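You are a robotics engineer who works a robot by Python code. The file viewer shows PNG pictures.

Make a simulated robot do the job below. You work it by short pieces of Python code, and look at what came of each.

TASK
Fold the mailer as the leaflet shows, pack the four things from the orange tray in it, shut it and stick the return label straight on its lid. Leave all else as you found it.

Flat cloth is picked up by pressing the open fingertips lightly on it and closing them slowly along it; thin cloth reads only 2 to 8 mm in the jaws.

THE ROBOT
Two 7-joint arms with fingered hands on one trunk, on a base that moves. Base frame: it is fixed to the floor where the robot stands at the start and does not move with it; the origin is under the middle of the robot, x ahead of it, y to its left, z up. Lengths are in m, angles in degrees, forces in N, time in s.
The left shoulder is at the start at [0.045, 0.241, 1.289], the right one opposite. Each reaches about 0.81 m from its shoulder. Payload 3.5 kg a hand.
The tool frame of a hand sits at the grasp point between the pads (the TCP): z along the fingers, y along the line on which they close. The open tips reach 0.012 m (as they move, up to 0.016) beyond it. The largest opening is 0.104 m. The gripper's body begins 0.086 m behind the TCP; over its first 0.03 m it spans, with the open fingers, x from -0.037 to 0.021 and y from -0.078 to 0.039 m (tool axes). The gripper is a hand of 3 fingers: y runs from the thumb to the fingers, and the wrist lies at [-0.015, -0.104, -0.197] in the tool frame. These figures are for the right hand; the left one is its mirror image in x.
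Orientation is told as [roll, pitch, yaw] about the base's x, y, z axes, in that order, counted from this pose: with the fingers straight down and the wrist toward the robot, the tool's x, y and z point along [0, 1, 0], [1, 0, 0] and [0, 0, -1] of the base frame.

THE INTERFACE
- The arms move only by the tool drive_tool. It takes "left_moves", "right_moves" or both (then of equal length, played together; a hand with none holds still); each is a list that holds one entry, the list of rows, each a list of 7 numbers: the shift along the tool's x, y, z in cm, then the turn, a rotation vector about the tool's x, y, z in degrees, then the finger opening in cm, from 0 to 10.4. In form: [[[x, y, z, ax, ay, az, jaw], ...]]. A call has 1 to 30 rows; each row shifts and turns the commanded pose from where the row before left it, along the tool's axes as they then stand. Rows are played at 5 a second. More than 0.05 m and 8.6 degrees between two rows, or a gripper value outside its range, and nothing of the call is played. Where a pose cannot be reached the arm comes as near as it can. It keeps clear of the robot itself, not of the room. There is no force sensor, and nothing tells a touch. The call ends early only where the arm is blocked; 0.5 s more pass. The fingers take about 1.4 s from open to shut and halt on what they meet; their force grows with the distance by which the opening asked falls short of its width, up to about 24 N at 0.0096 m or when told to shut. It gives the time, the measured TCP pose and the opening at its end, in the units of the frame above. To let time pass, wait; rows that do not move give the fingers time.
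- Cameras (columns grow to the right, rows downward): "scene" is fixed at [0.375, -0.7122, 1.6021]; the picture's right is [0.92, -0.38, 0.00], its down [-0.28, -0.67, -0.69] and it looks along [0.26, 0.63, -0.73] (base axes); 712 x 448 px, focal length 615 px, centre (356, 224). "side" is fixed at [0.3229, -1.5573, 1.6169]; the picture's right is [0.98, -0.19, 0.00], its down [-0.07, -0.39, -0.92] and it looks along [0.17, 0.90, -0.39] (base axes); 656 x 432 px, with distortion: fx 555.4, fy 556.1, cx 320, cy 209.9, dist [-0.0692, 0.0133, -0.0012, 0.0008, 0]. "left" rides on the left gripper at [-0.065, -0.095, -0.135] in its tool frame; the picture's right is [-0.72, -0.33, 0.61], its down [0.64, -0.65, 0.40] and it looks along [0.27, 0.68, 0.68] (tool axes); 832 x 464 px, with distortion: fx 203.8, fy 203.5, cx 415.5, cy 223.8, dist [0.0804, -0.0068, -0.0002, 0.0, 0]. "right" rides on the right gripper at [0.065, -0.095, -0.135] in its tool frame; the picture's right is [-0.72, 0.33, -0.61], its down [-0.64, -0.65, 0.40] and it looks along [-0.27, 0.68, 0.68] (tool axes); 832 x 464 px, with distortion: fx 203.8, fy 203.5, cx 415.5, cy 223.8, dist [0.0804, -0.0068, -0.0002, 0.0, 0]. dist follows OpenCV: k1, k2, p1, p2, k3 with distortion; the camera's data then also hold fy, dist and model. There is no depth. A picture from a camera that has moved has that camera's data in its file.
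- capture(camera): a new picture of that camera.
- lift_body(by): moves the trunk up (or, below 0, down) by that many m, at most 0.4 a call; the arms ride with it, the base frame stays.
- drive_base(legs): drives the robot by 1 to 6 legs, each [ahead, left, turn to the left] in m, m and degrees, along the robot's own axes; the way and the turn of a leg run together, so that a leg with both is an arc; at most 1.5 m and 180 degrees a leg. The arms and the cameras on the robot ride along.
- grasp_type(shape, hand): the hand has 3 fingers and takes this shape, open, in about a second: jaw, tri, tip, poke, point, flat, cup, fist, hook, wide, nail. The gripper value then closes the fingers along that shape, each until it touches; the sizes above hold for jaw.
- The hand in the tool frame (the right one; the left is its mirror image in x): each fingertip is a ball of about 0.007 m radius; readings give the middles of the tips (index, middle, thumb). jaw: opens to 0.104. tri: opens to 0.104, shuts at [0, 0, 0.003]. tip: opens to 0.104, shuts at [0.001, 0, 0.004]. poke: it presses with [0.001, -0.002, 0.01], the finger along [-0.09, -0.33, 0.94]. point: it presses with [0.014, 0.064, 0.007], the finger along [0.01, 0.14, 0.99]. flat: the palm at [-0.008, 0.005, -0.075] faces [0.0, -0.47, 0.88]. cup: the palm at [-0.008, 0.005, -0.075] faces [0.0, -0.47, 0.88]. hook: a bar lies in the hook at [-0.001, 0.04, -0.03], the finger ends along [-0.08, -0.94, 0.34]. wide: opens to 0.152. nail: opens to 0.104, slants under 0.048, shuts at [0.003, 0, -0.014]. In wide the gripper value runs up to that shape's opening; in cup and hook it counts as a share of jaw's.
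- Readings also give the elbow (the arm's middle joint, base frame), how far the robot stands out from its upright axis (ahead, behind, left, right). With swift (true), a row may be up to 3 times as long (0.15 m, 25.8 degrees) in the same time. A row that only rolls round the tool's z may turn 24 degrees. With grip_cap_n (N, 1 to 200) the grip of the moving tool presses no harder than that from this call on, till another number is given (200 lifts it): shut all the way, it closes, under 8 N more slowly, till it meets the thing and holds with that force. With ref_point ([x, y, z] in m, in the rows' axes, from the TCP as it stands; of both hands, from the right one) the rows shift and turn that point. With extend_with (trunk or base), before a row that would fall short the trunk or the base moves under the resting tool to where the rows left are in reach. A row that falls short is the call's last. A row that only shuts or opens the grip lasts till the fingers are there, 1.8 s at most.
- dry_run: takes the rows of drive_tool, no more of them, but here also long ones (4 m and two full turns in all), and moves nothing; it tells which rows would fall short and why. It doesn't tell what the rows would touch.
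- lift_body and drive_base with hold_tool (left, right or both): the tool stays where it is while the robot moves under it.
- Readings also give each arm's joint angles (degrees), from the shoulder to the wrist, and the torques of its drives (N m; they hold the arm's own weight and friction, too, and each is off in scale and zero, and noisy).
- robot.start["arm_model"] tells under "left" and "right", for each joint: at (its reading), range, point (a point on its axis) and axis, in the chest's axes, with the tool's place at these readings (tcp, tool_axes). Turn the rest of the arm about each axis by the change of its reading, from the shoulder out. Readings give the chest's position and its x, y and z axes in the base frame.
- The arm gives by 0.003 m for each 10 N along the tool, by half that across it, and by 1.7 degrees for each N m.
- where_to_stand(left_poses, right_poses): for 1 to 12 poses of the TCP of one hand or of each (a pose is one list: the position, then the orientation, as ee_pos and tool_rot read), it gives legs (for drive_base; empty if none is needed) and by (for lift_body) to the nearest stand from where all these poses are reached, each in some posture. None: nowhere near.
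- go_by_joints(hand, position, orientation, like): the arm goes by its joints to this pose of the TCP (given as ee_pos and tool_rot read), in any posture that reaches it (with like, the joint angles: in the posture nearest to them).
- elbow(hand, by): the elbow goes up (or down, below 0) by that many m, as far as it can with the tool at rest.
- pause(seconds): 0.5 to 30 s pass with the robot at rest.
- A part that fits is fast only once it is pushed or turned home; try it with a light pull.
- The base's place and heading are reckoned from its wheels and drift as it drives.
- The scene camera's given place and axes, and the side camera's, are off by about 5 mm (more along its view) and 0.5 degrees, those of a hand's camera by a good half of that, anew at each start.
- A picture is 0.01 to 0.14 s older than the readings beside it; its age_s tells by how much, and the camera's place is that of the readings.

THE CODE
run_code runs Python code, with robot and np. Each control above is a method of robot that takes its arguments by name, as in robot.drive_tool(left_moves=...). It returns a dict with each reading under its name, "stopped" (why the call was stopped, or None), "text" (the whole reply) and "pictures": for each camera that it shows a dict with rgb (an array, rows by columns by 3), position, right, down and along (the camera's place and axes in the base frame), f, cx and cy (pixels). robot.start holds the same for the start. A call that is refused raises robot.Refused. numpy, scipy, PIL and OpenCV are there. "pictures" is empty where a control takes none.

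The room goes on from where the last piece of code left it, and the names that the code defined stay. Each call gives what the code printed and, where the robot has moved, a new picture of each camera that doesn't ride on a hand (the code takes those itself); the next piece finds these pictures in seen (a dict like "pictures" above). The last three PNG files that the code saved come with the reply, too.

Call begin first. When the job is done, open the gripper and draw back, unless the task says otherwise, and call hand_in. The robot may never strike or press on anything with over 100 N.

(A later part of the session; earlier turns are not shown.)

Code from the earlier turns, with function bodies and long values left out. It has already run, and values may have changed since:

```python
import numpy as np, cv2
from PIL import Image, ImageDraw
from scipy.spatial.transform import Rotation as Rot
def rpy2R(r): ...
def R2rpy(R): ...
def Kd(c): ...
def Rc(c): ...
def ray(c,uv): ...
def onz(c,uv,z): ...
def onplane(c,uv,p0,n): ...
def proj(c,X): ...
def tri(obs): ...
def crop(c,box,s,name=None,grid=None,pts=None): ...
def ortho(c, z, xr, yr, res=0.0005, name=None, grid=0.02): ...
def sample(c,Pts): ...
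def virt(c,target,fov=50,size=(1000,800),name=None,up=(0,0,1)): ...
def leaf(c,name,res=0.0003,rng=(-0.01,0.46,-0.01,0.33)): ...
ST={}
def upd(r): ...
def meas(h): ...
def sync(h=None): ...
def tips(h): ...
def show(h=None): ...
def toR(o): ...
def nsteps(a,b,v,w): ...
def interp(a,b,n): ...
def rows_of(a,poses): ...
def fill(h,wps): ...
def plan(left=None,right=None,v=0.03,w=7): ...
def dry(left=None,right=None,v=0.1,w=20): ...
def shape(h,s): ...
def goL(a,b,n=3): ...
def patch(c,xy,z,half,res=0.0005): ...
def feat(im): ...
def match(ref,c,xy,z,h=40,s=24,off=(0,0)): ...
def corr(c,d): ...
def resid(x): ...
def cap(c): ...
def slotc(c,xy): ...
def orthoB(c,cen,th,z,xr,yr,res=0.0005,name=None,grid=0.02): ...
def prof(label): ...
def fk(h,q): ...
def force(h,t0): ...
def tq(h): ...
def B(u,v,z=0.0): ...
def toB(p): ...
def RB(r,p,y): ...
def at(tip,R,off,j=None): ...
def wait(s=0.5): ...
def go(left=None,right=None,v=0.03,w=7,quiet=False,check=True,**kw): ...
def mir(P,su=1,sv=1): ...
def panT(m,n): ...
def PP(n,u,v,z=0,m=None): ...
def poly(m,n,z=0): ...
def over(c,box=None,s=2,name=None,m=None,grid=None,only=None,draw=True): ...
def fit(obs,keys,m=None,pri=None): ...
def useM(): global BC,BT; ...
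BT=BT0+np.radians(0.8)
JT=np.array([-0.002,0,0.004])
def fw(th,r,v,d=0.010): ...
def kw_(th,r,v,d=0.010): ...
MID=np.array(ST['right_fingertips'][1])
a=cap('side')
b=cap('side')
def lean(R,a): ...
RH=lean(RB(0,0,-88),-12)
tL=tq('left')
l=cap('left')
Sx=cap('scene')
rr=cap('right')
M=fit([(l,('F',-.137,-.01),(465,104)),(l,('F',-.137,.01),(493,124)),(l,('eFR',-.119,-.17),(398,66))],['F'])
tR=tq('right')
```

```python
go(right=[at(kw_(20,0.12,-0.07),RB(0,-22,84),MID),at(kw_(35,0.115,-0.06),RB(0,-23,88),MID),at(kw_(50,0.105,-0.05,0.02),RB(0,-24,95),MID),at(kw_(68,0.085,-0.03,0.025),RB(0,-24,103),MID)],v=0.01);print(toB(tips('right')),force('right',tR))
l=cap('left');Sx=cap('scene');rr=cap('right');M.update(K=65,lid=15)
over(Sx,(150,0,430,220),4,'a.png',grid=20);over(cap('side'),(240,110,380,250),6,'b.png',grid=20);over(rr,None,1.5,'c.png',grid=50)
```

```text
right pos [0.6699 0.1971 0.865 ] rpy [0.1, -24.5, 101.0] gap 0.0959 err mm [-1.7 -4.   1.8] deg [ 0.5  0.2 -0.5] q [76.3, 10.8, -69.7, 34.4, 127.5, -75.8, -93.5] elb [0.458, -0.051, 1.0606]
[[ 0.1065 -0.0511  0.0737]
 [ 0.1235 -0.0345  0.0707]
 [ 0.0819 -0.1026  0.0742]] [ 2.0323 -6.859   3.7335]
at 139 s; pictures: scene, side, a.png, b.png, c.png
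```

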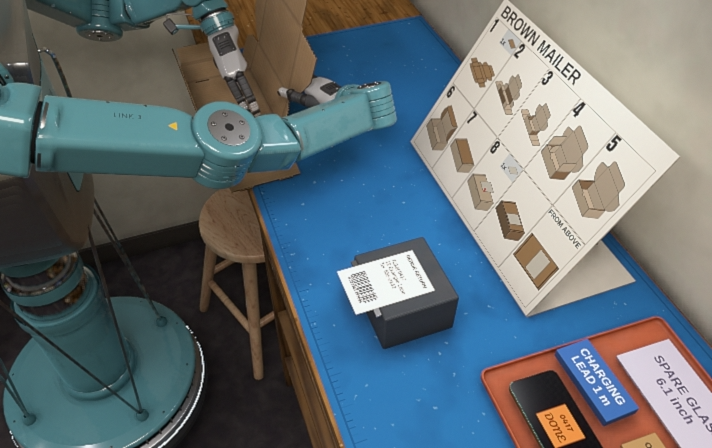

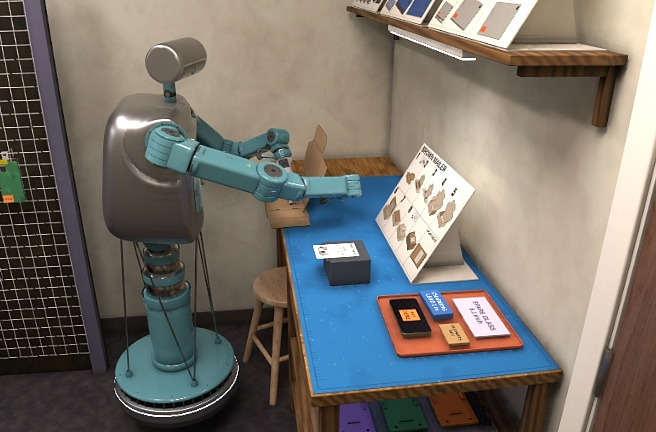

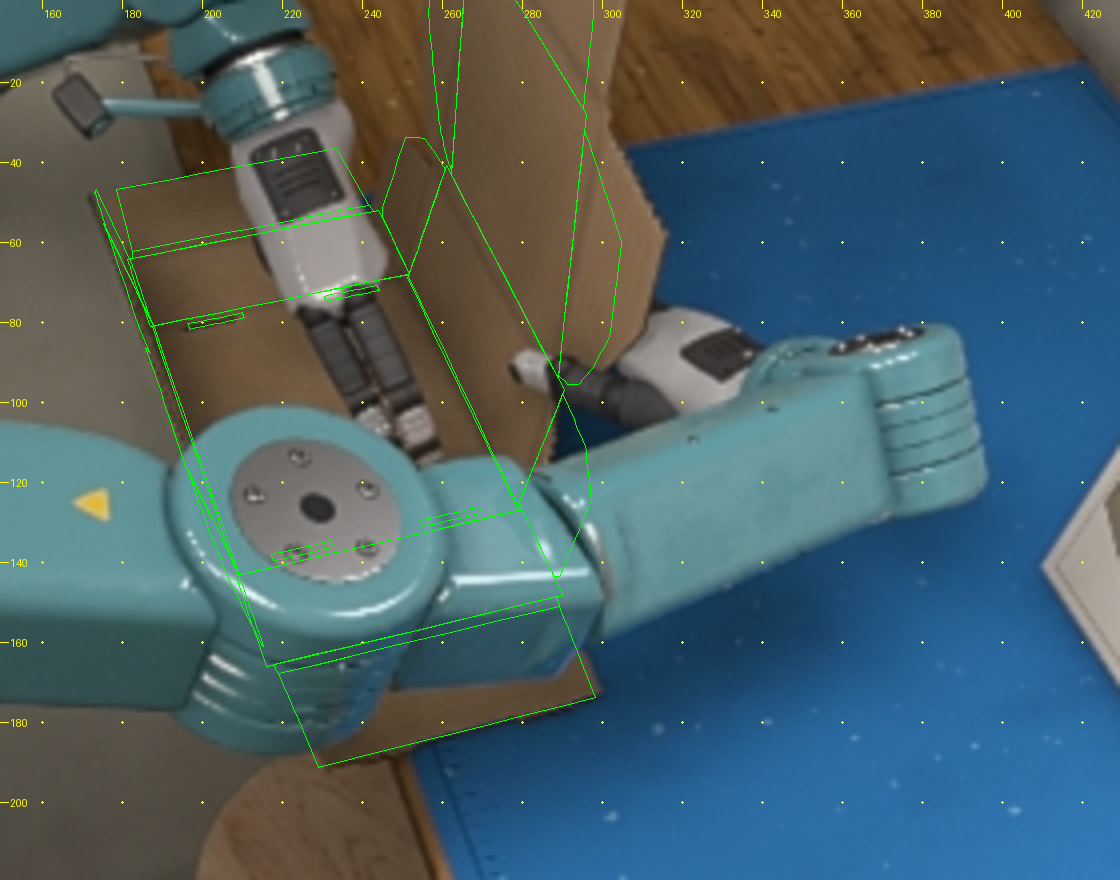

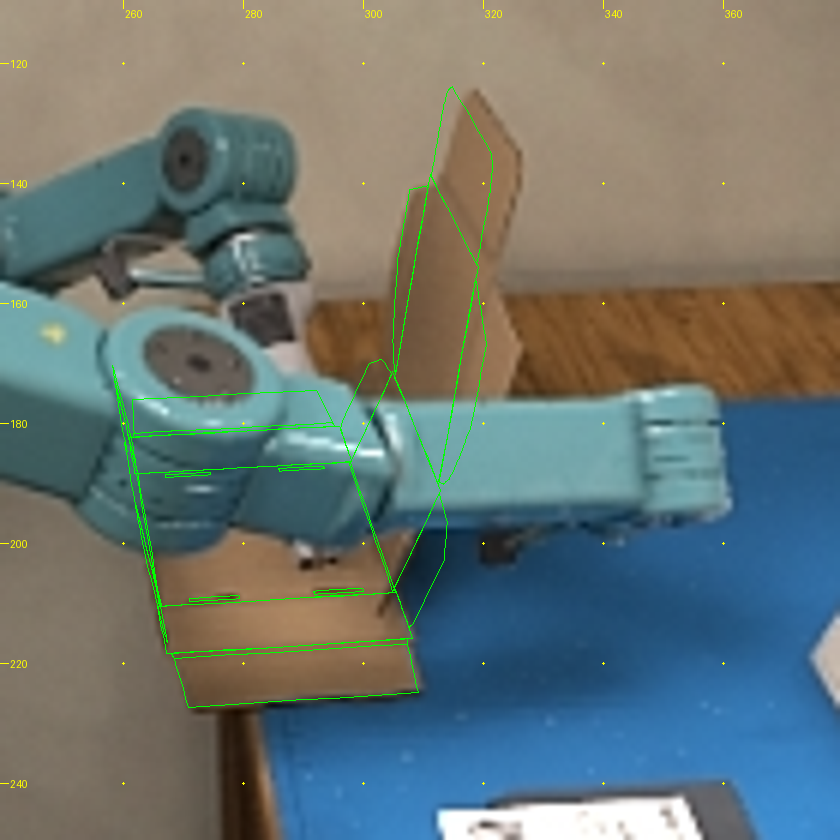

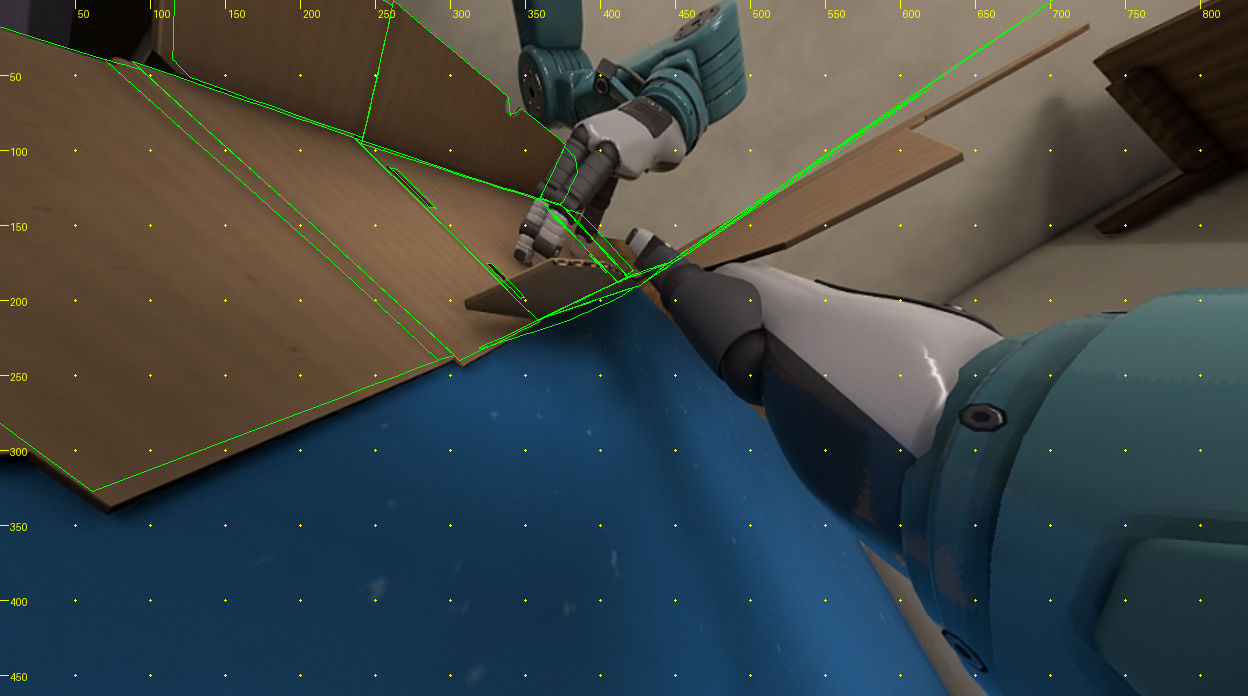

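```python
IDX=np.array(ST['right_fingertips'][0])
go(right=[at(B(0.108,-0.088,0.070),RB(0,-24,103),IDX)],v=0.008);print(toB(tips('right')))
a=cap('right')
go(right=[at(kw_(78,0.066,-0.085),RB(0,-24,106),IDX),at(kw_(95,0.06,-0.085),RB(0,-24,108),IDX)],v=0.006);print(toB(tips('right')),force('right',tR))
l=cap('left');Sx=cap('scene');rr=cap('right');M.update(K=92,lid=0)
over(Sx,(150,0,430,220),4,'a.png',grid=20);over(a,None,1,'b.png',draw=False);over(rr,None,1.5,'c.png',grid=50)
```

```text
right pos [0.6703 0.1603 0.8635] rpy [0.2, -23.8, 100.7] gap 0.0959 err mm [-0.9  0.4  1.5] deg [-0.2  0.1 -0.7] q [75.6, 15.4, -68.4, 36.9, 126.6, -78.0, -94.0] elb [0.4542, -0.0758, 1.0593]
[[ 0.1039 -0.0871  0.0677]
 [ 0.1252 -0.0705  0.0681]
 [ 0.0908 -0.1345  0.0738]]
right pos [0.6424 0.1656 0.8554] rpy [0.4, -24.7, 105.6] gap 0.0 err mm [-0.9 -0.6  3.8] deg [ 0.6  0.5 -0.8] q [74.5, 17.8, -72.4, 43.3, 130.1, -78.0, -95.1] elb [0.4481, -0.0848, 1.0489]
[[ 0.0708 -0.0841  0.0632]
 [ 0.0899 -0.0678  0.0614]
 [ 0.0563 -0.1382  0.065 ]] [2.0677 1.1542 7.8974]
at 142 s; pictures: scene, side, a.png, b.png, c.png
```

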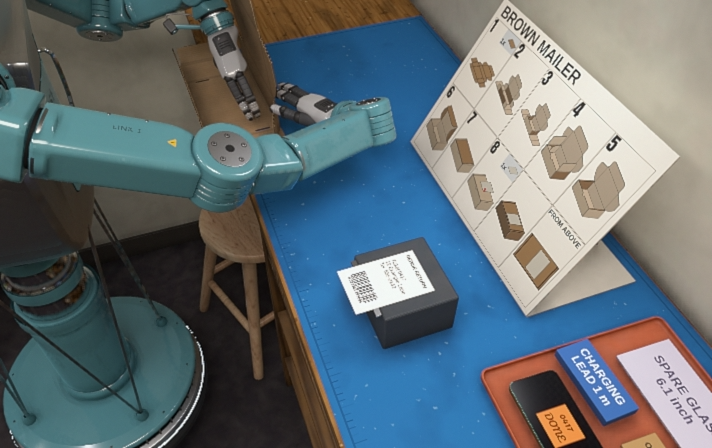

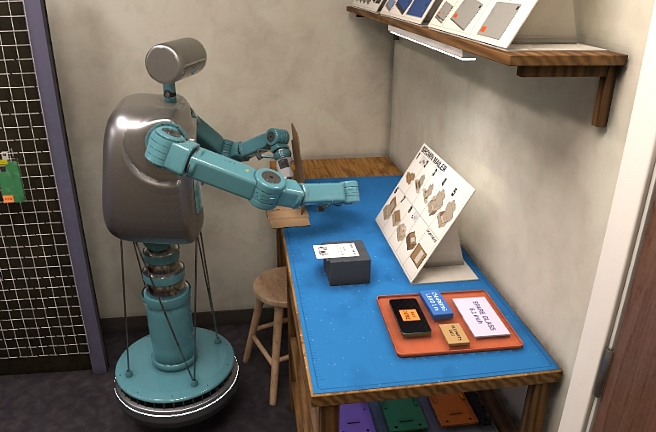

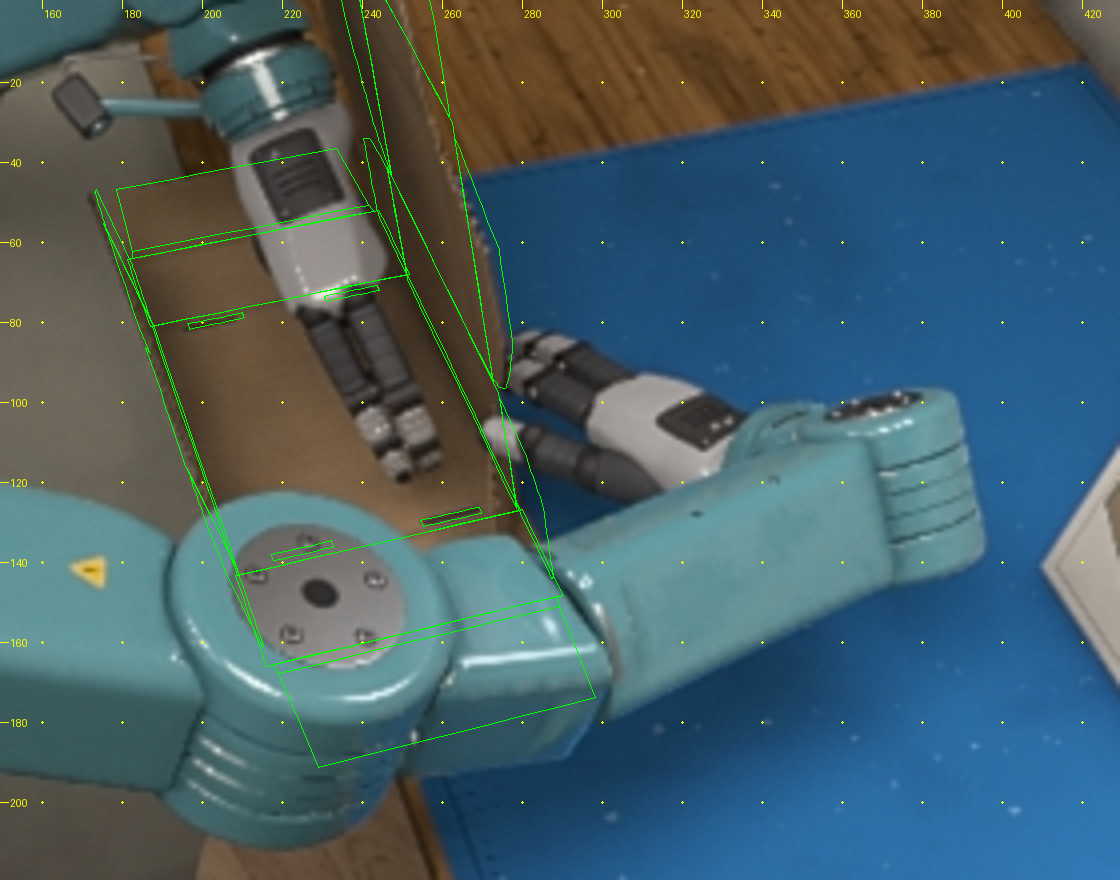

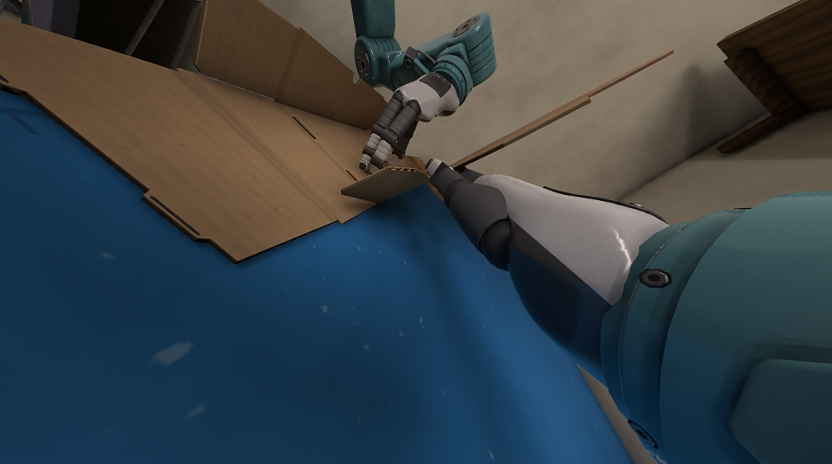

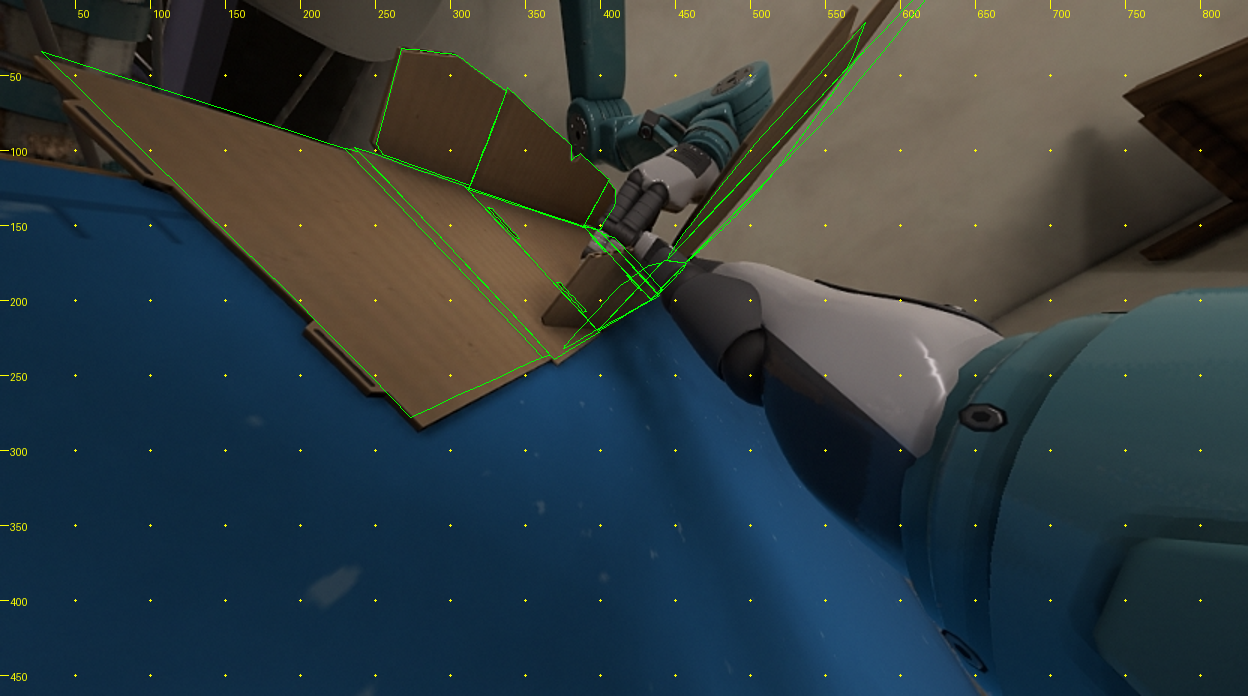

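```python
go(right=[at(kw_(105,0.06,-0.085),RB(0,-24,110),IDX),at(kw_(116,0.06,-0.085),RB(0,-24,112),IDX)],v=0.006);print(toB(tips('right')),force('right',tR))
rr=cap('right');M.update(K=114,lid=0);over(rr,None,1.5,'a.png',grid=50)
go(right=[at(kw_(85,0.06,-0.085),RB(0,-24,106),IDX),at(B(0.12,-0.11,0.05),RB(0,-24,95),IDX),at(B(0.14,-0.20,0.05),RB(0,-24,85),IDX)],v=0.012);
rr=cap('right');M.update(K=67,lid=0);over(rr,None,1.5,'b.png',grid=50);print(ST['time_s'])
wait(10);r2=cap('right');over(r2,None,1.5,'c.png',grid=50)
```

```text
right pos [0.6297 0.1677 0.853 ] rpy [1.6, -25.4, 108.0] gap 0.0961 err mm [ 3.6 -1.3  3.7] deg [ 0.8  1.8 -1.8] q [73.8, 18.0, -72.2, 44.7, 130.0, -80.1, -95.2] elb [0.4476, -0.0891, 1.0522]
[[ 0.0619 -0.0847  0.0632]
 [ 0.0741 -0.0673  0.0598]
 [ 0.046  -0.137   0.0652]] [13.2938  0.2915  9.1913]
right pos [0.6754 0.0434 0.8435] rpy [-0.2, -23.9, 83.6] gap 0.0961 err mm [-1.2  0.3  1.5] deg [-0.1 -0.2  0. ] q [68.6, 37.0, -68.4, 55.1, 132.2, -64.9, -89.9] elb [0.4053, -0.1812, 1.048]
147.4
at 157 s; pictures: scene, side, a.png, b.png, c.png
```

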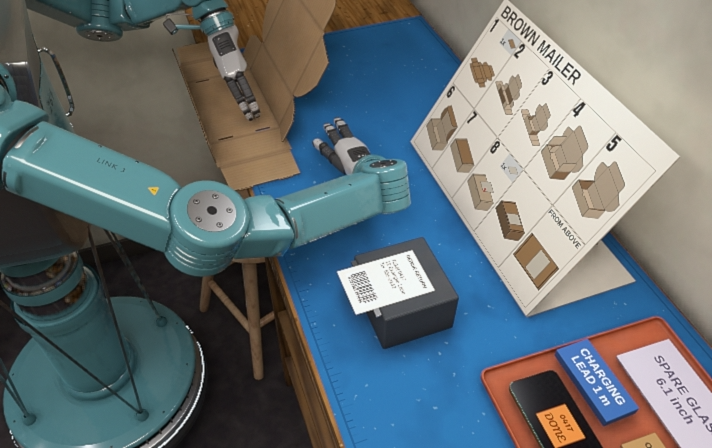

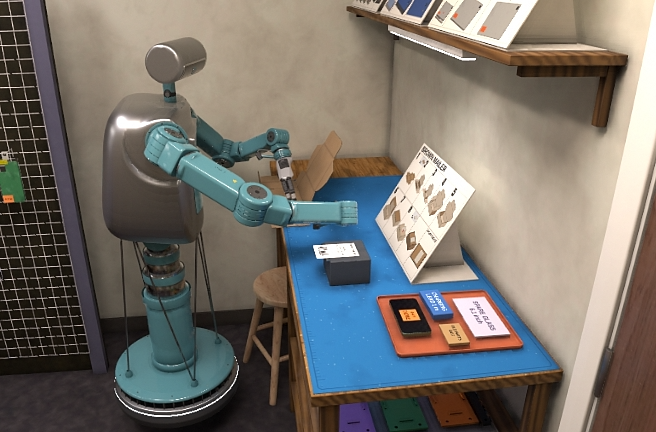

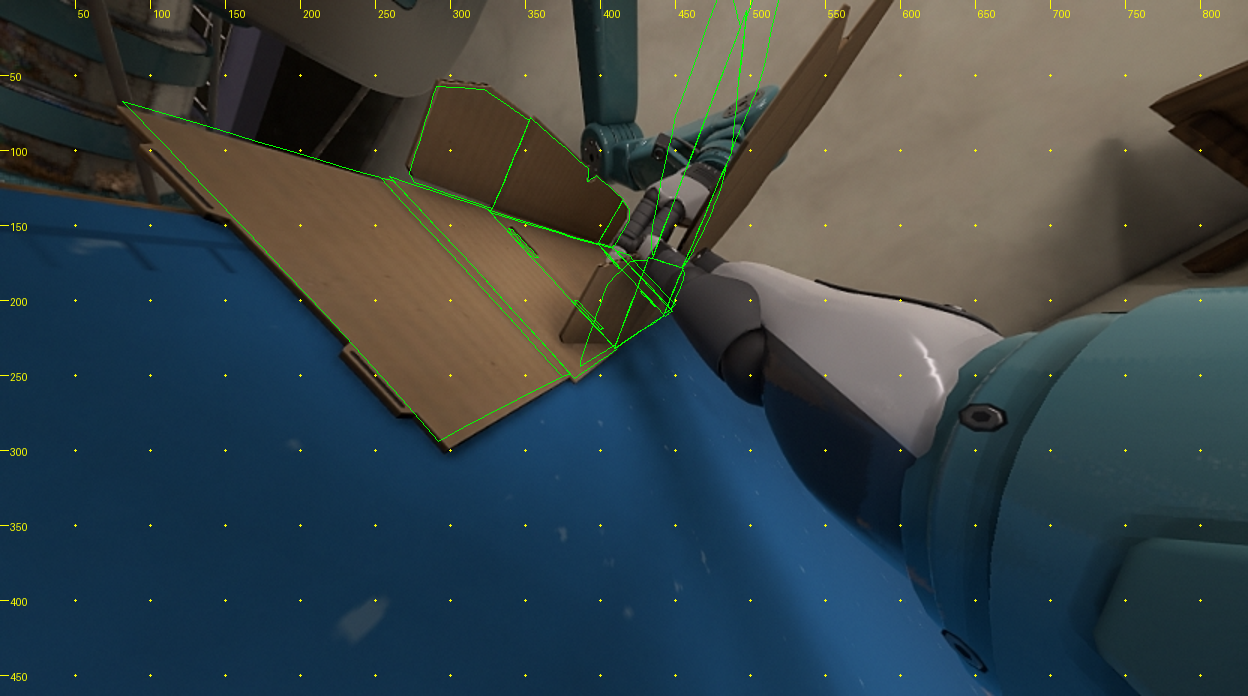

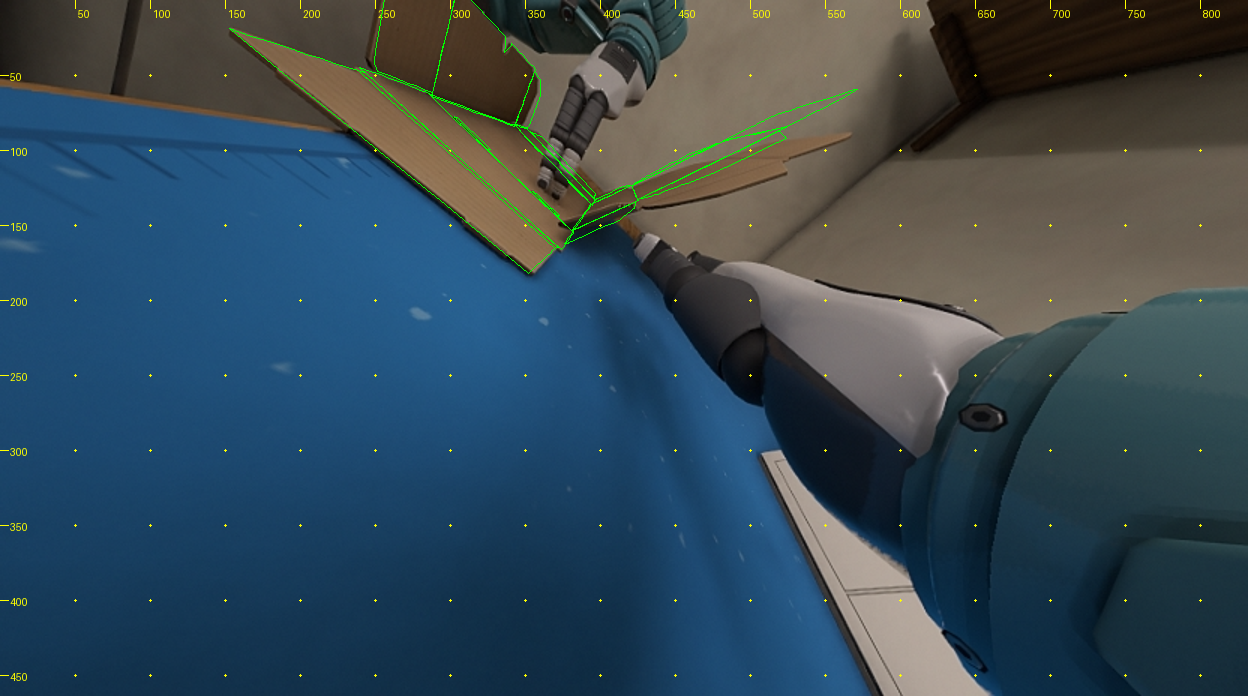

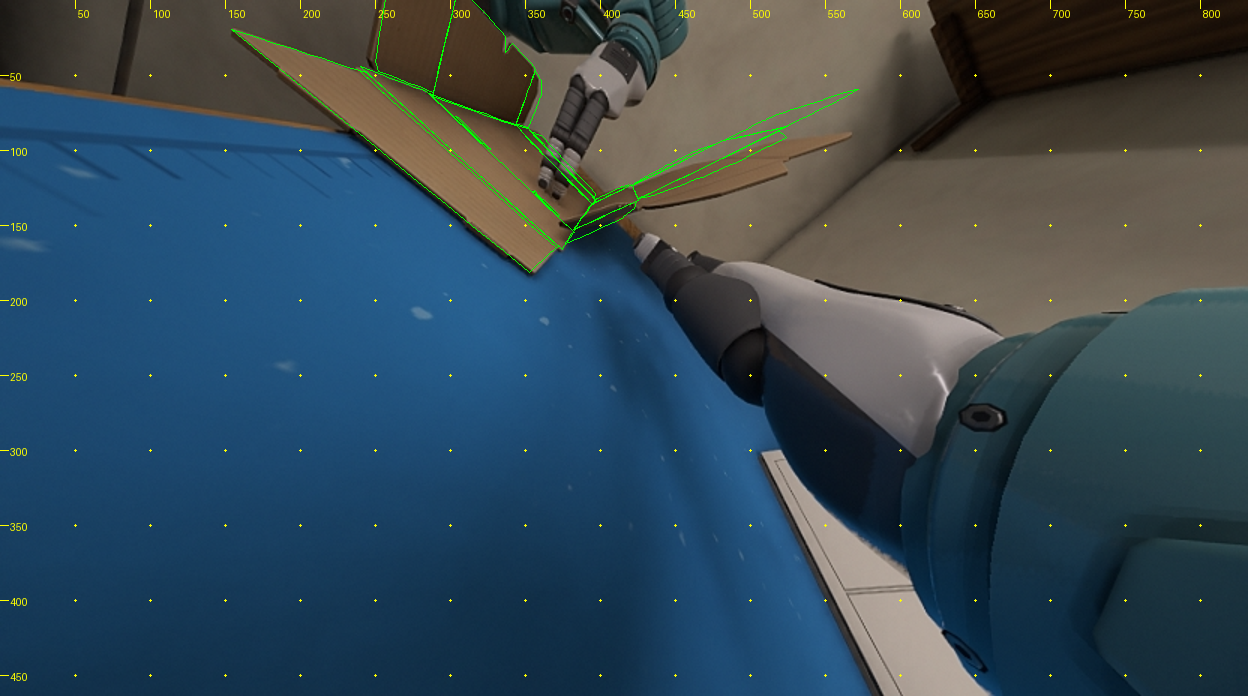

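```python
Sx=cap('scene')
M.update(K=57,lid=0,eKR=20)
M=fit([(r2,('wR',.244,-.156),(524,116)),(r2,('eKR',.072,-.168),(374,150)),(r2,('lid',.137,-.1),(425,137)),(r2,('lid',.271,-.096),(523,107))],['K','lid','eKR','wR'])
go(right=[at(B(0.12,-0.24,0.10),RB(0,-24,75),IDX)],v=0.03,quiet=True)
shape('right','jaw');go(right=[(None,None,0.0)],quiet=True)
Rr=RB(0,-25,50)
p1=PP('eKR',0.095,-0.158,0.022);print(toB(p1))
m=dict(M);m['eKR']=-1;p2=PP('eKR',0.095,-0.158,0.009,m);print(toB(p2))
go(right=[at(B(0.02,-0.19,0.10),Rr,JT),at(p1,Rr,JT)],v=0.025)
go(right=[at(p2,Rr,JT)],v=0.005);print(toB(tips('right')))
go(right=[at(p1,Rr,JT),at(B(0.02,-0.22,0.08),RB(0,-25,65),JT)],v=0.015,quiet=True)
M['eKR']=0
rr=cap('right');over(rr,None,1.5,'a.png',grid=50);over(cap('scene'),(150,0,430,220),4,'b.png',grid=20)
```

```text
{'K': 61.9, 'lid': -3.4, 'eKR': 12.7, 'wR': -1.2} res [ 1.2  0.  -2.2  0.3  1.4 -0.1  2.8  0. ]
[ 0.0514 -0.1517  0.0379]
[ 0.0732 -0.1582  0.0262]
right pos [0.5854 0.1703 0.8973] rpy [0.1, -24.8, 48.1] gap 0.0002 err mm [-0.7 -0.3 -0.2] deg [-0.1  0.2 -0.4] q [64.0, 47.9, -77.0, 121.3, 27.8, -35.8, 41.4] elb [0.365, -0.2256, 1.0428]
right pos [0.6065 0.1628 0.8864] rpy [-0.1, -24.9, 48.0] gap 0.0002 err mm [-1.2 -0.8  0.6] deg [-0.1 -0.  -0.6] q [65.3, 47.4, -78.4, 115.7, 30.8, -31.1, 38.3] elb [0.3673, -0.2274, 1.0477]
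[[ 0.0662 -0.1522  0.0272]
 [ 0.0786 -0.1658  0.0287]
 [ 0.0689 -0.1605  0.0283]]
at 170 s; pictures: scene, side, a.png, b.png
```

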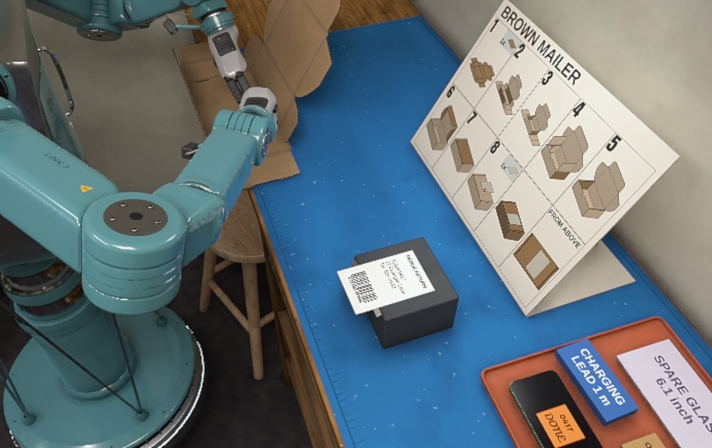

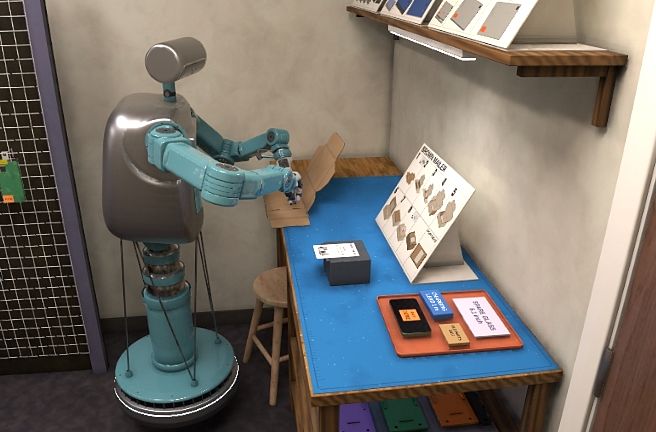

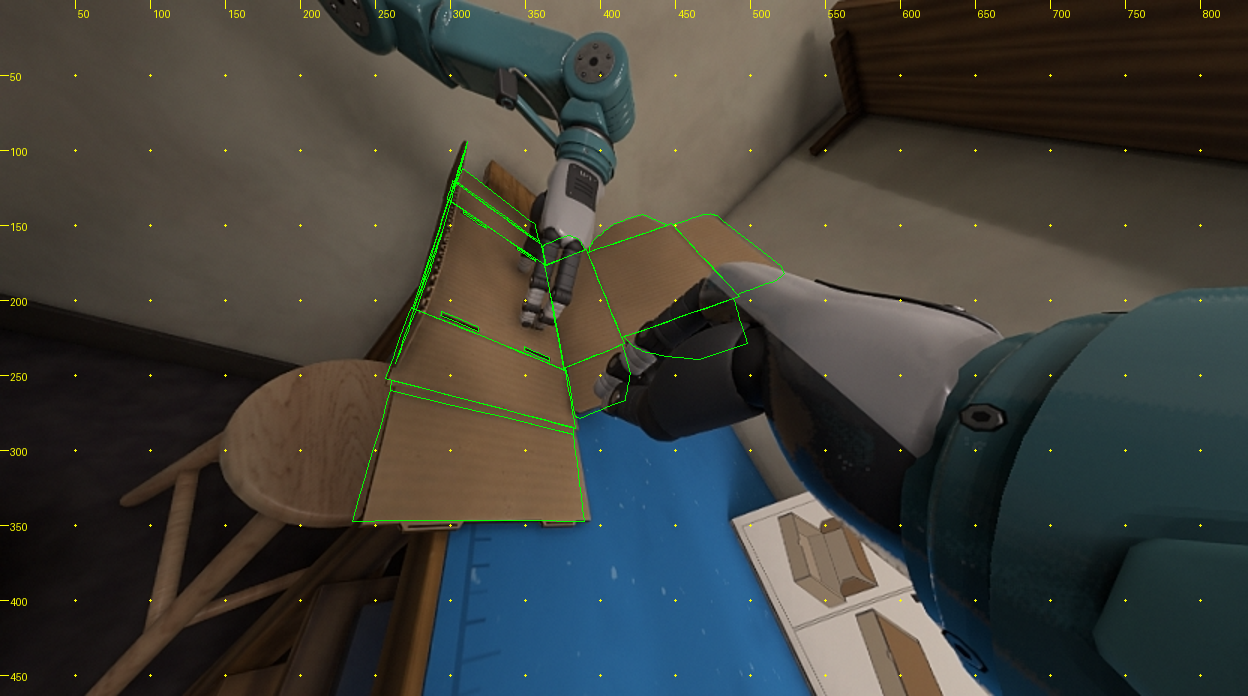

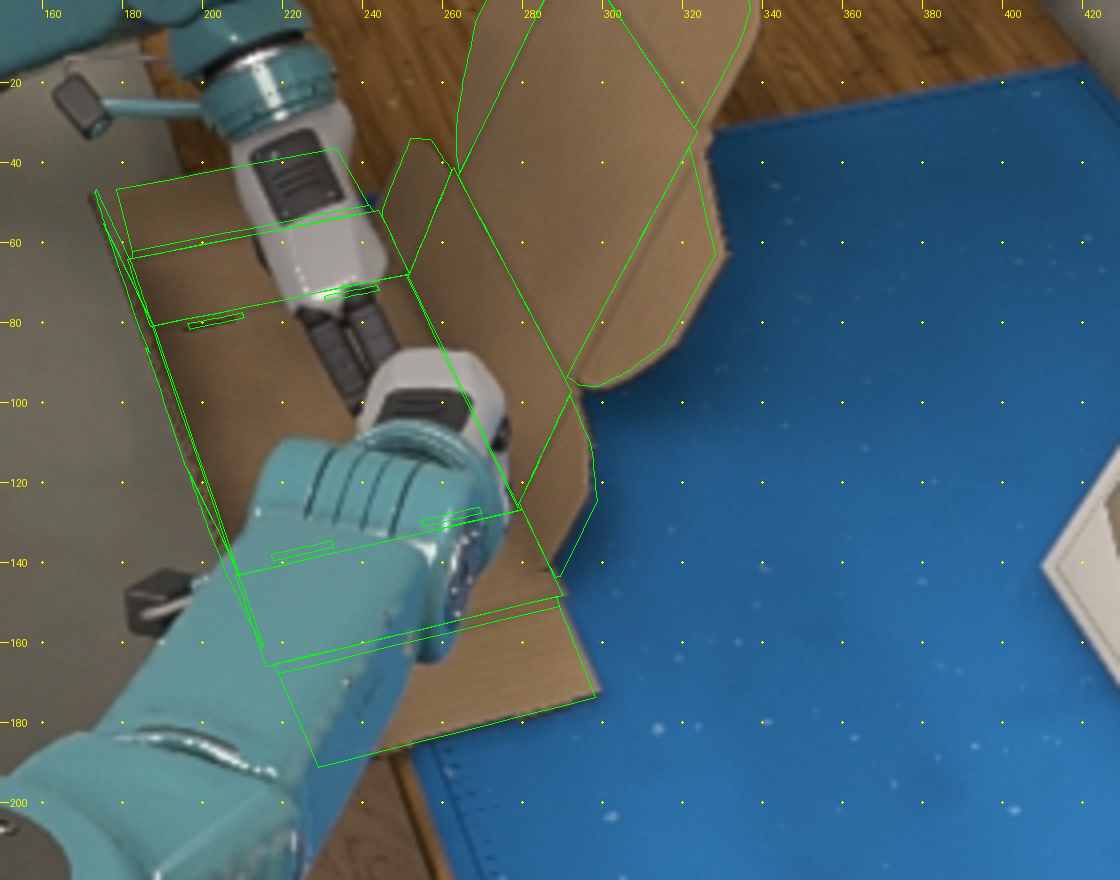

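```python
M['x']+=0.002;useM()
m=dict(M);m['eKR']=-10;p2=PP('eKR',0.100,-0.156,0.009,m)
go(right=[at(p1,Rr,JT)],v=0.025,quiet=True)
go(right=[at(p2,Rr,JT)],v=0.006);print(toB(tips('right')))
go(right=[at(p1,Rr,JT),at(B(0.02,-0.22,0.08),RB(0,-25,65),JT)],v=0.015,quiet=True)
rr=cap('right');M['eKR']=-3;over(rr,(250,150,500,350),5,'a.png',grid=50)
R87=RB(0,0,-88)
go(left=[(B(0.022,-0.01,0.02),)],v=0.006,quiet=True)
go(left=[(B(0.0,0,0.10),R87),(B(-0.125,0,0.10),),(B(-0.125,0,0.035),)],v=0.025);print(ST['stands out'])
go(left=[(B(-0.103+0.042,0,0.035),)],v=0.007);print(toB(tips('left')))
go(left=[(B(-0.085,0,0.035),),(B(-0.085,0,0.11),)],v=0.02,quiet=True)
M['x']+=0.042;useM()
over(cap('left'),None,1.5,'c.png',grid=50);Sx=cap('scene');over(Sx,(150,0,430,220),4,'b.png',grid=20)
```

```text
right pos [0.619  0.1634 0.8865] rpy [0.0, -24.8, 48.1] gap 0.0002 err mm [-0.1 -1.1 -0. ] deg [-0.1  0.1 -0.4] q [68.4, 46.4, -81.3, 112.9, 31.8, -29.1, 38.9] elb [0.3735, -0.2194, 1.0545]
[[ 0.0767 -0.1514  0.0273]
 [ 0.0879 -0.1652  0.0283]
 [ 0.0794 -0.1596  0.0284]]
left pos [0.4187 0.3275 0.8919] rpy [-0.3, -0.1, -89.6] gap 0.0898 err mm [0.5 0.8 0.9] deg [-0.1  0.3 -0.1] q [32.2, 37.5, -31.7, 136.1, 72.1, -90.2, -23.5] elb [0.2948, 0.6308, 0.9485]
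[0.488, 0.24, 0.486, 0.569]
left pos [0.4819 0.3258 0.892 ] rpy [-0.3, -0.1, -89.6] gap 0.0905 err mm [-0.3  0.7  1. ] deg [-0.1  0.3 -0.1] q [40.1, 33.3, -33.2, 122.0, 74.1, -90.7, -30.4] elb [0.3311, 0.6115, 0.9557]
[[-0.0652 -0.0514  0.0316]
 [-0.0483 -0.0515  0.0319]
 [-0.0633  0.0535  0.0324]]
at 184 s; pictures: scene, side, a.png, c.png, b.png
```

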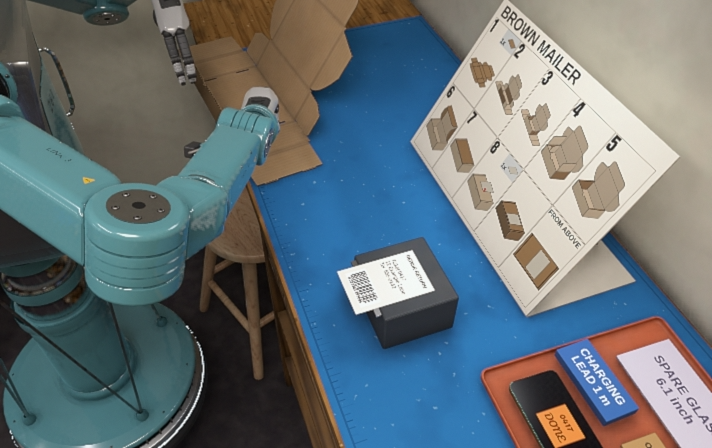

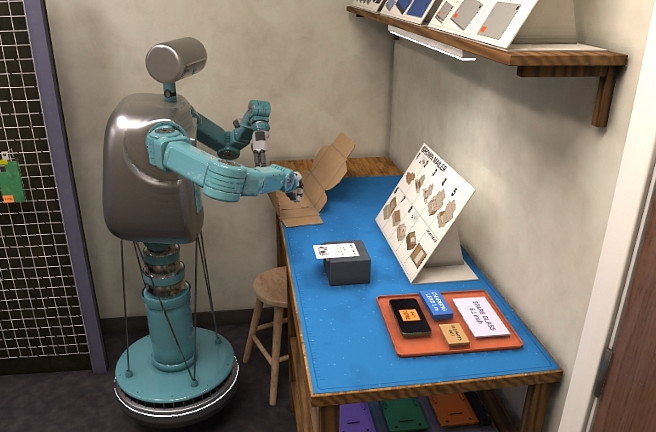

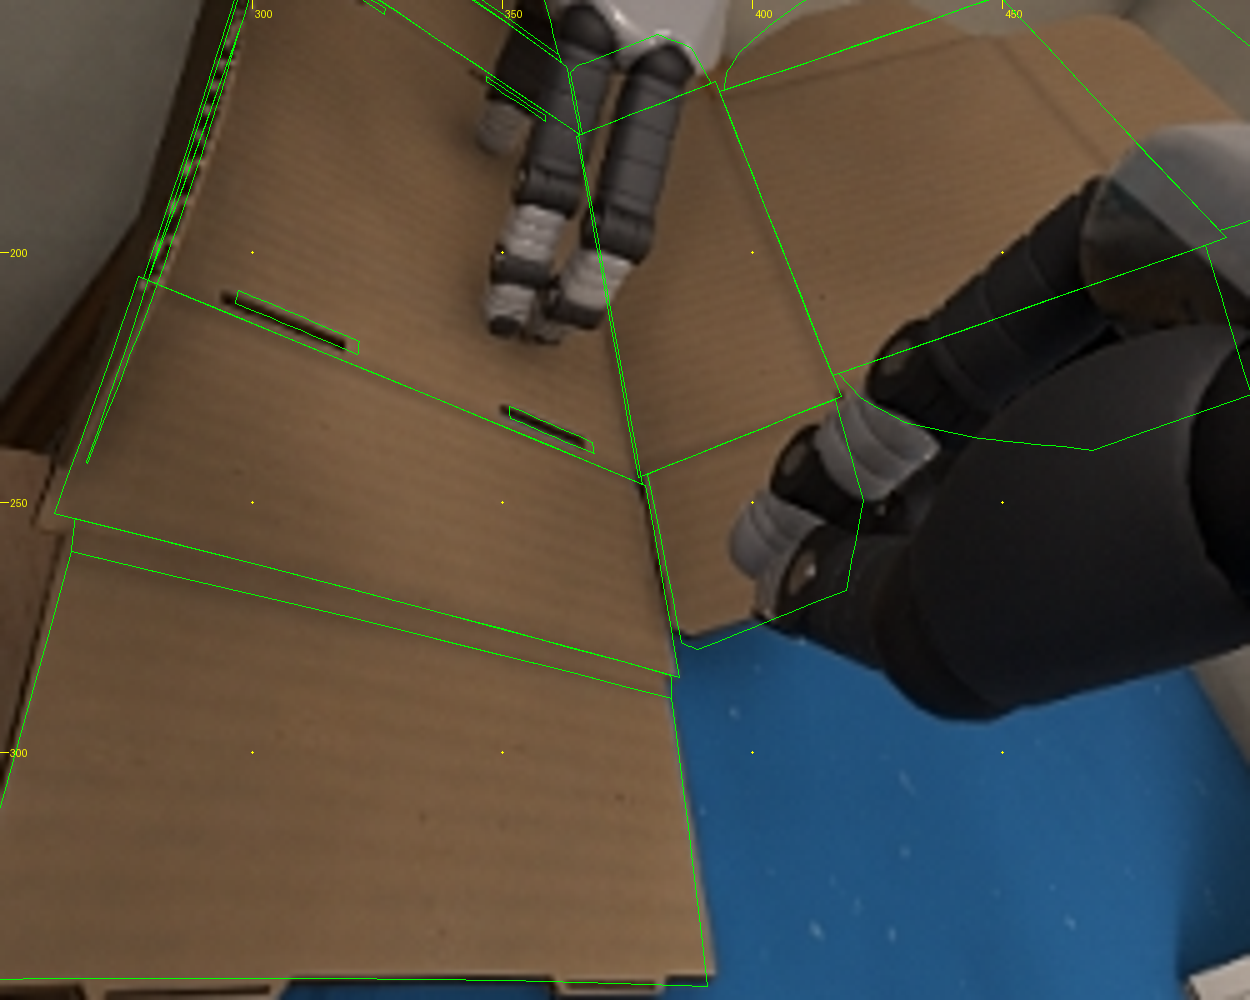

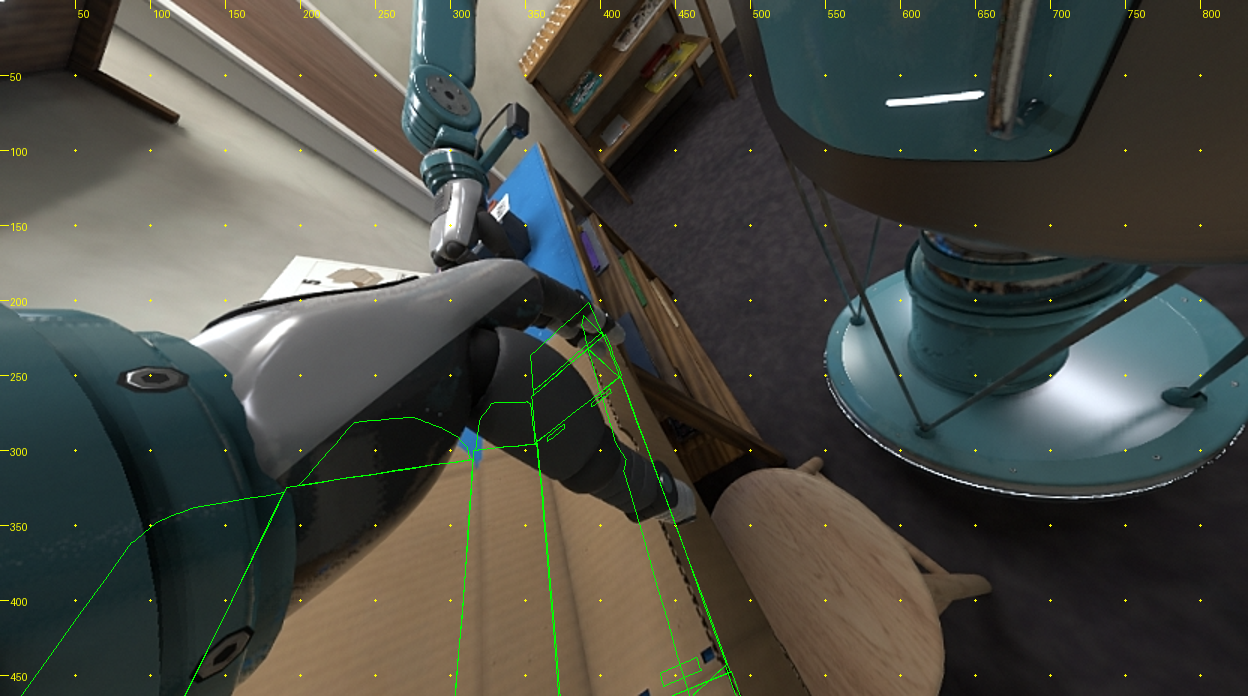

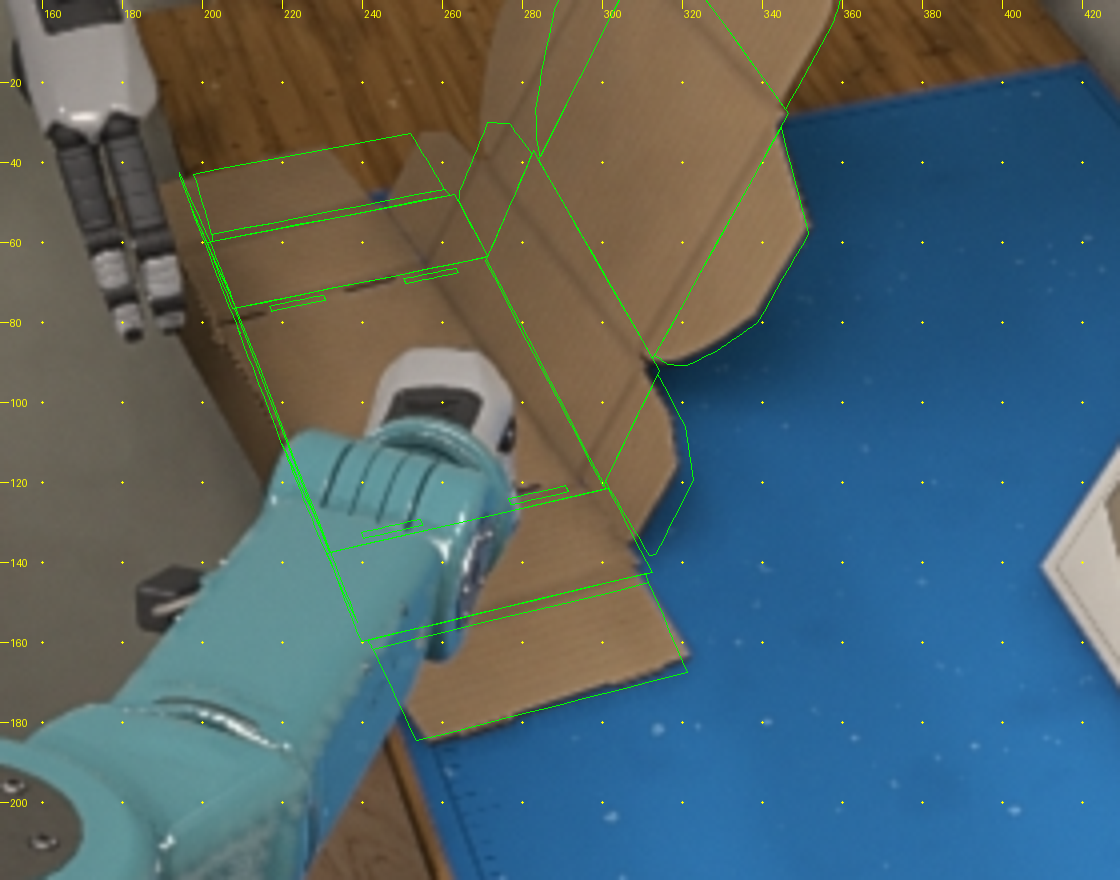

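```python
M=fit([(Sx,('IR',-.063,-.25),(256,184.5)),(Sx,('IR',.063,-.25),(322,163)),(Sx,('IL',.063,.25),(232,36)),(Sx,('base',.0365,.102),(242,71)),(Sx,('base',-.0365,.102),(210,79)),(Sx,('wR',.244,-.156),(351,56))],['x','y','rz','K'])
x_t=0.585
BC=np.array([x_t,M['y']]);BT=np.radians(-3)
Rp=RB(0,0,-93)
go(left=[(B(-0.135,0.01,0.11),Rp),(B(-0.135,0.01,0.035),)],v=0.025,quiet=True)
go(left=[(B(-0.094,0.01,0.035),)],v=0.006);print(toB(tips('left')))
go(left=[(B(-0.12,0.01,0.035),),(B(-0.11,0.01,0.11),)],v=0.02,quiet=True)
M.update(x=BC[0],y=BC[1],rz=-3)
Sx=cap('scene');over(Sx,(150,0,430,220),4,'b.png',grid=20)
```

```text
{'x': 0.5641, 'y': 0.326, 'rz': 4.3, 'K': 56.9} res [ 0.4  0.8 -0.3  0.9 -0.3 -1.   0.4 -0.9 -0.3 -0.2  0.1 -0.4]
left pos [0.4904 0.3422 0.8904] rpy [-0.3, -0.1, -95.9] gap 0.0898 err mm [-1.3  1.3 -0.6] deg [-0.1  0.3  0.1] q [43.1, 35.8, -34.5, 117.3, 80.4, -90.6, -39.0] elb [0.3352, 0.6228, 0.9702]
[[-0.1035 -0.0404  0.03  ]
 [-0.0867 -0.0419  0.0303]
 [-0.0929  0.064   0.0308]]
at 188 s; pictures: scene, side, b.png
```

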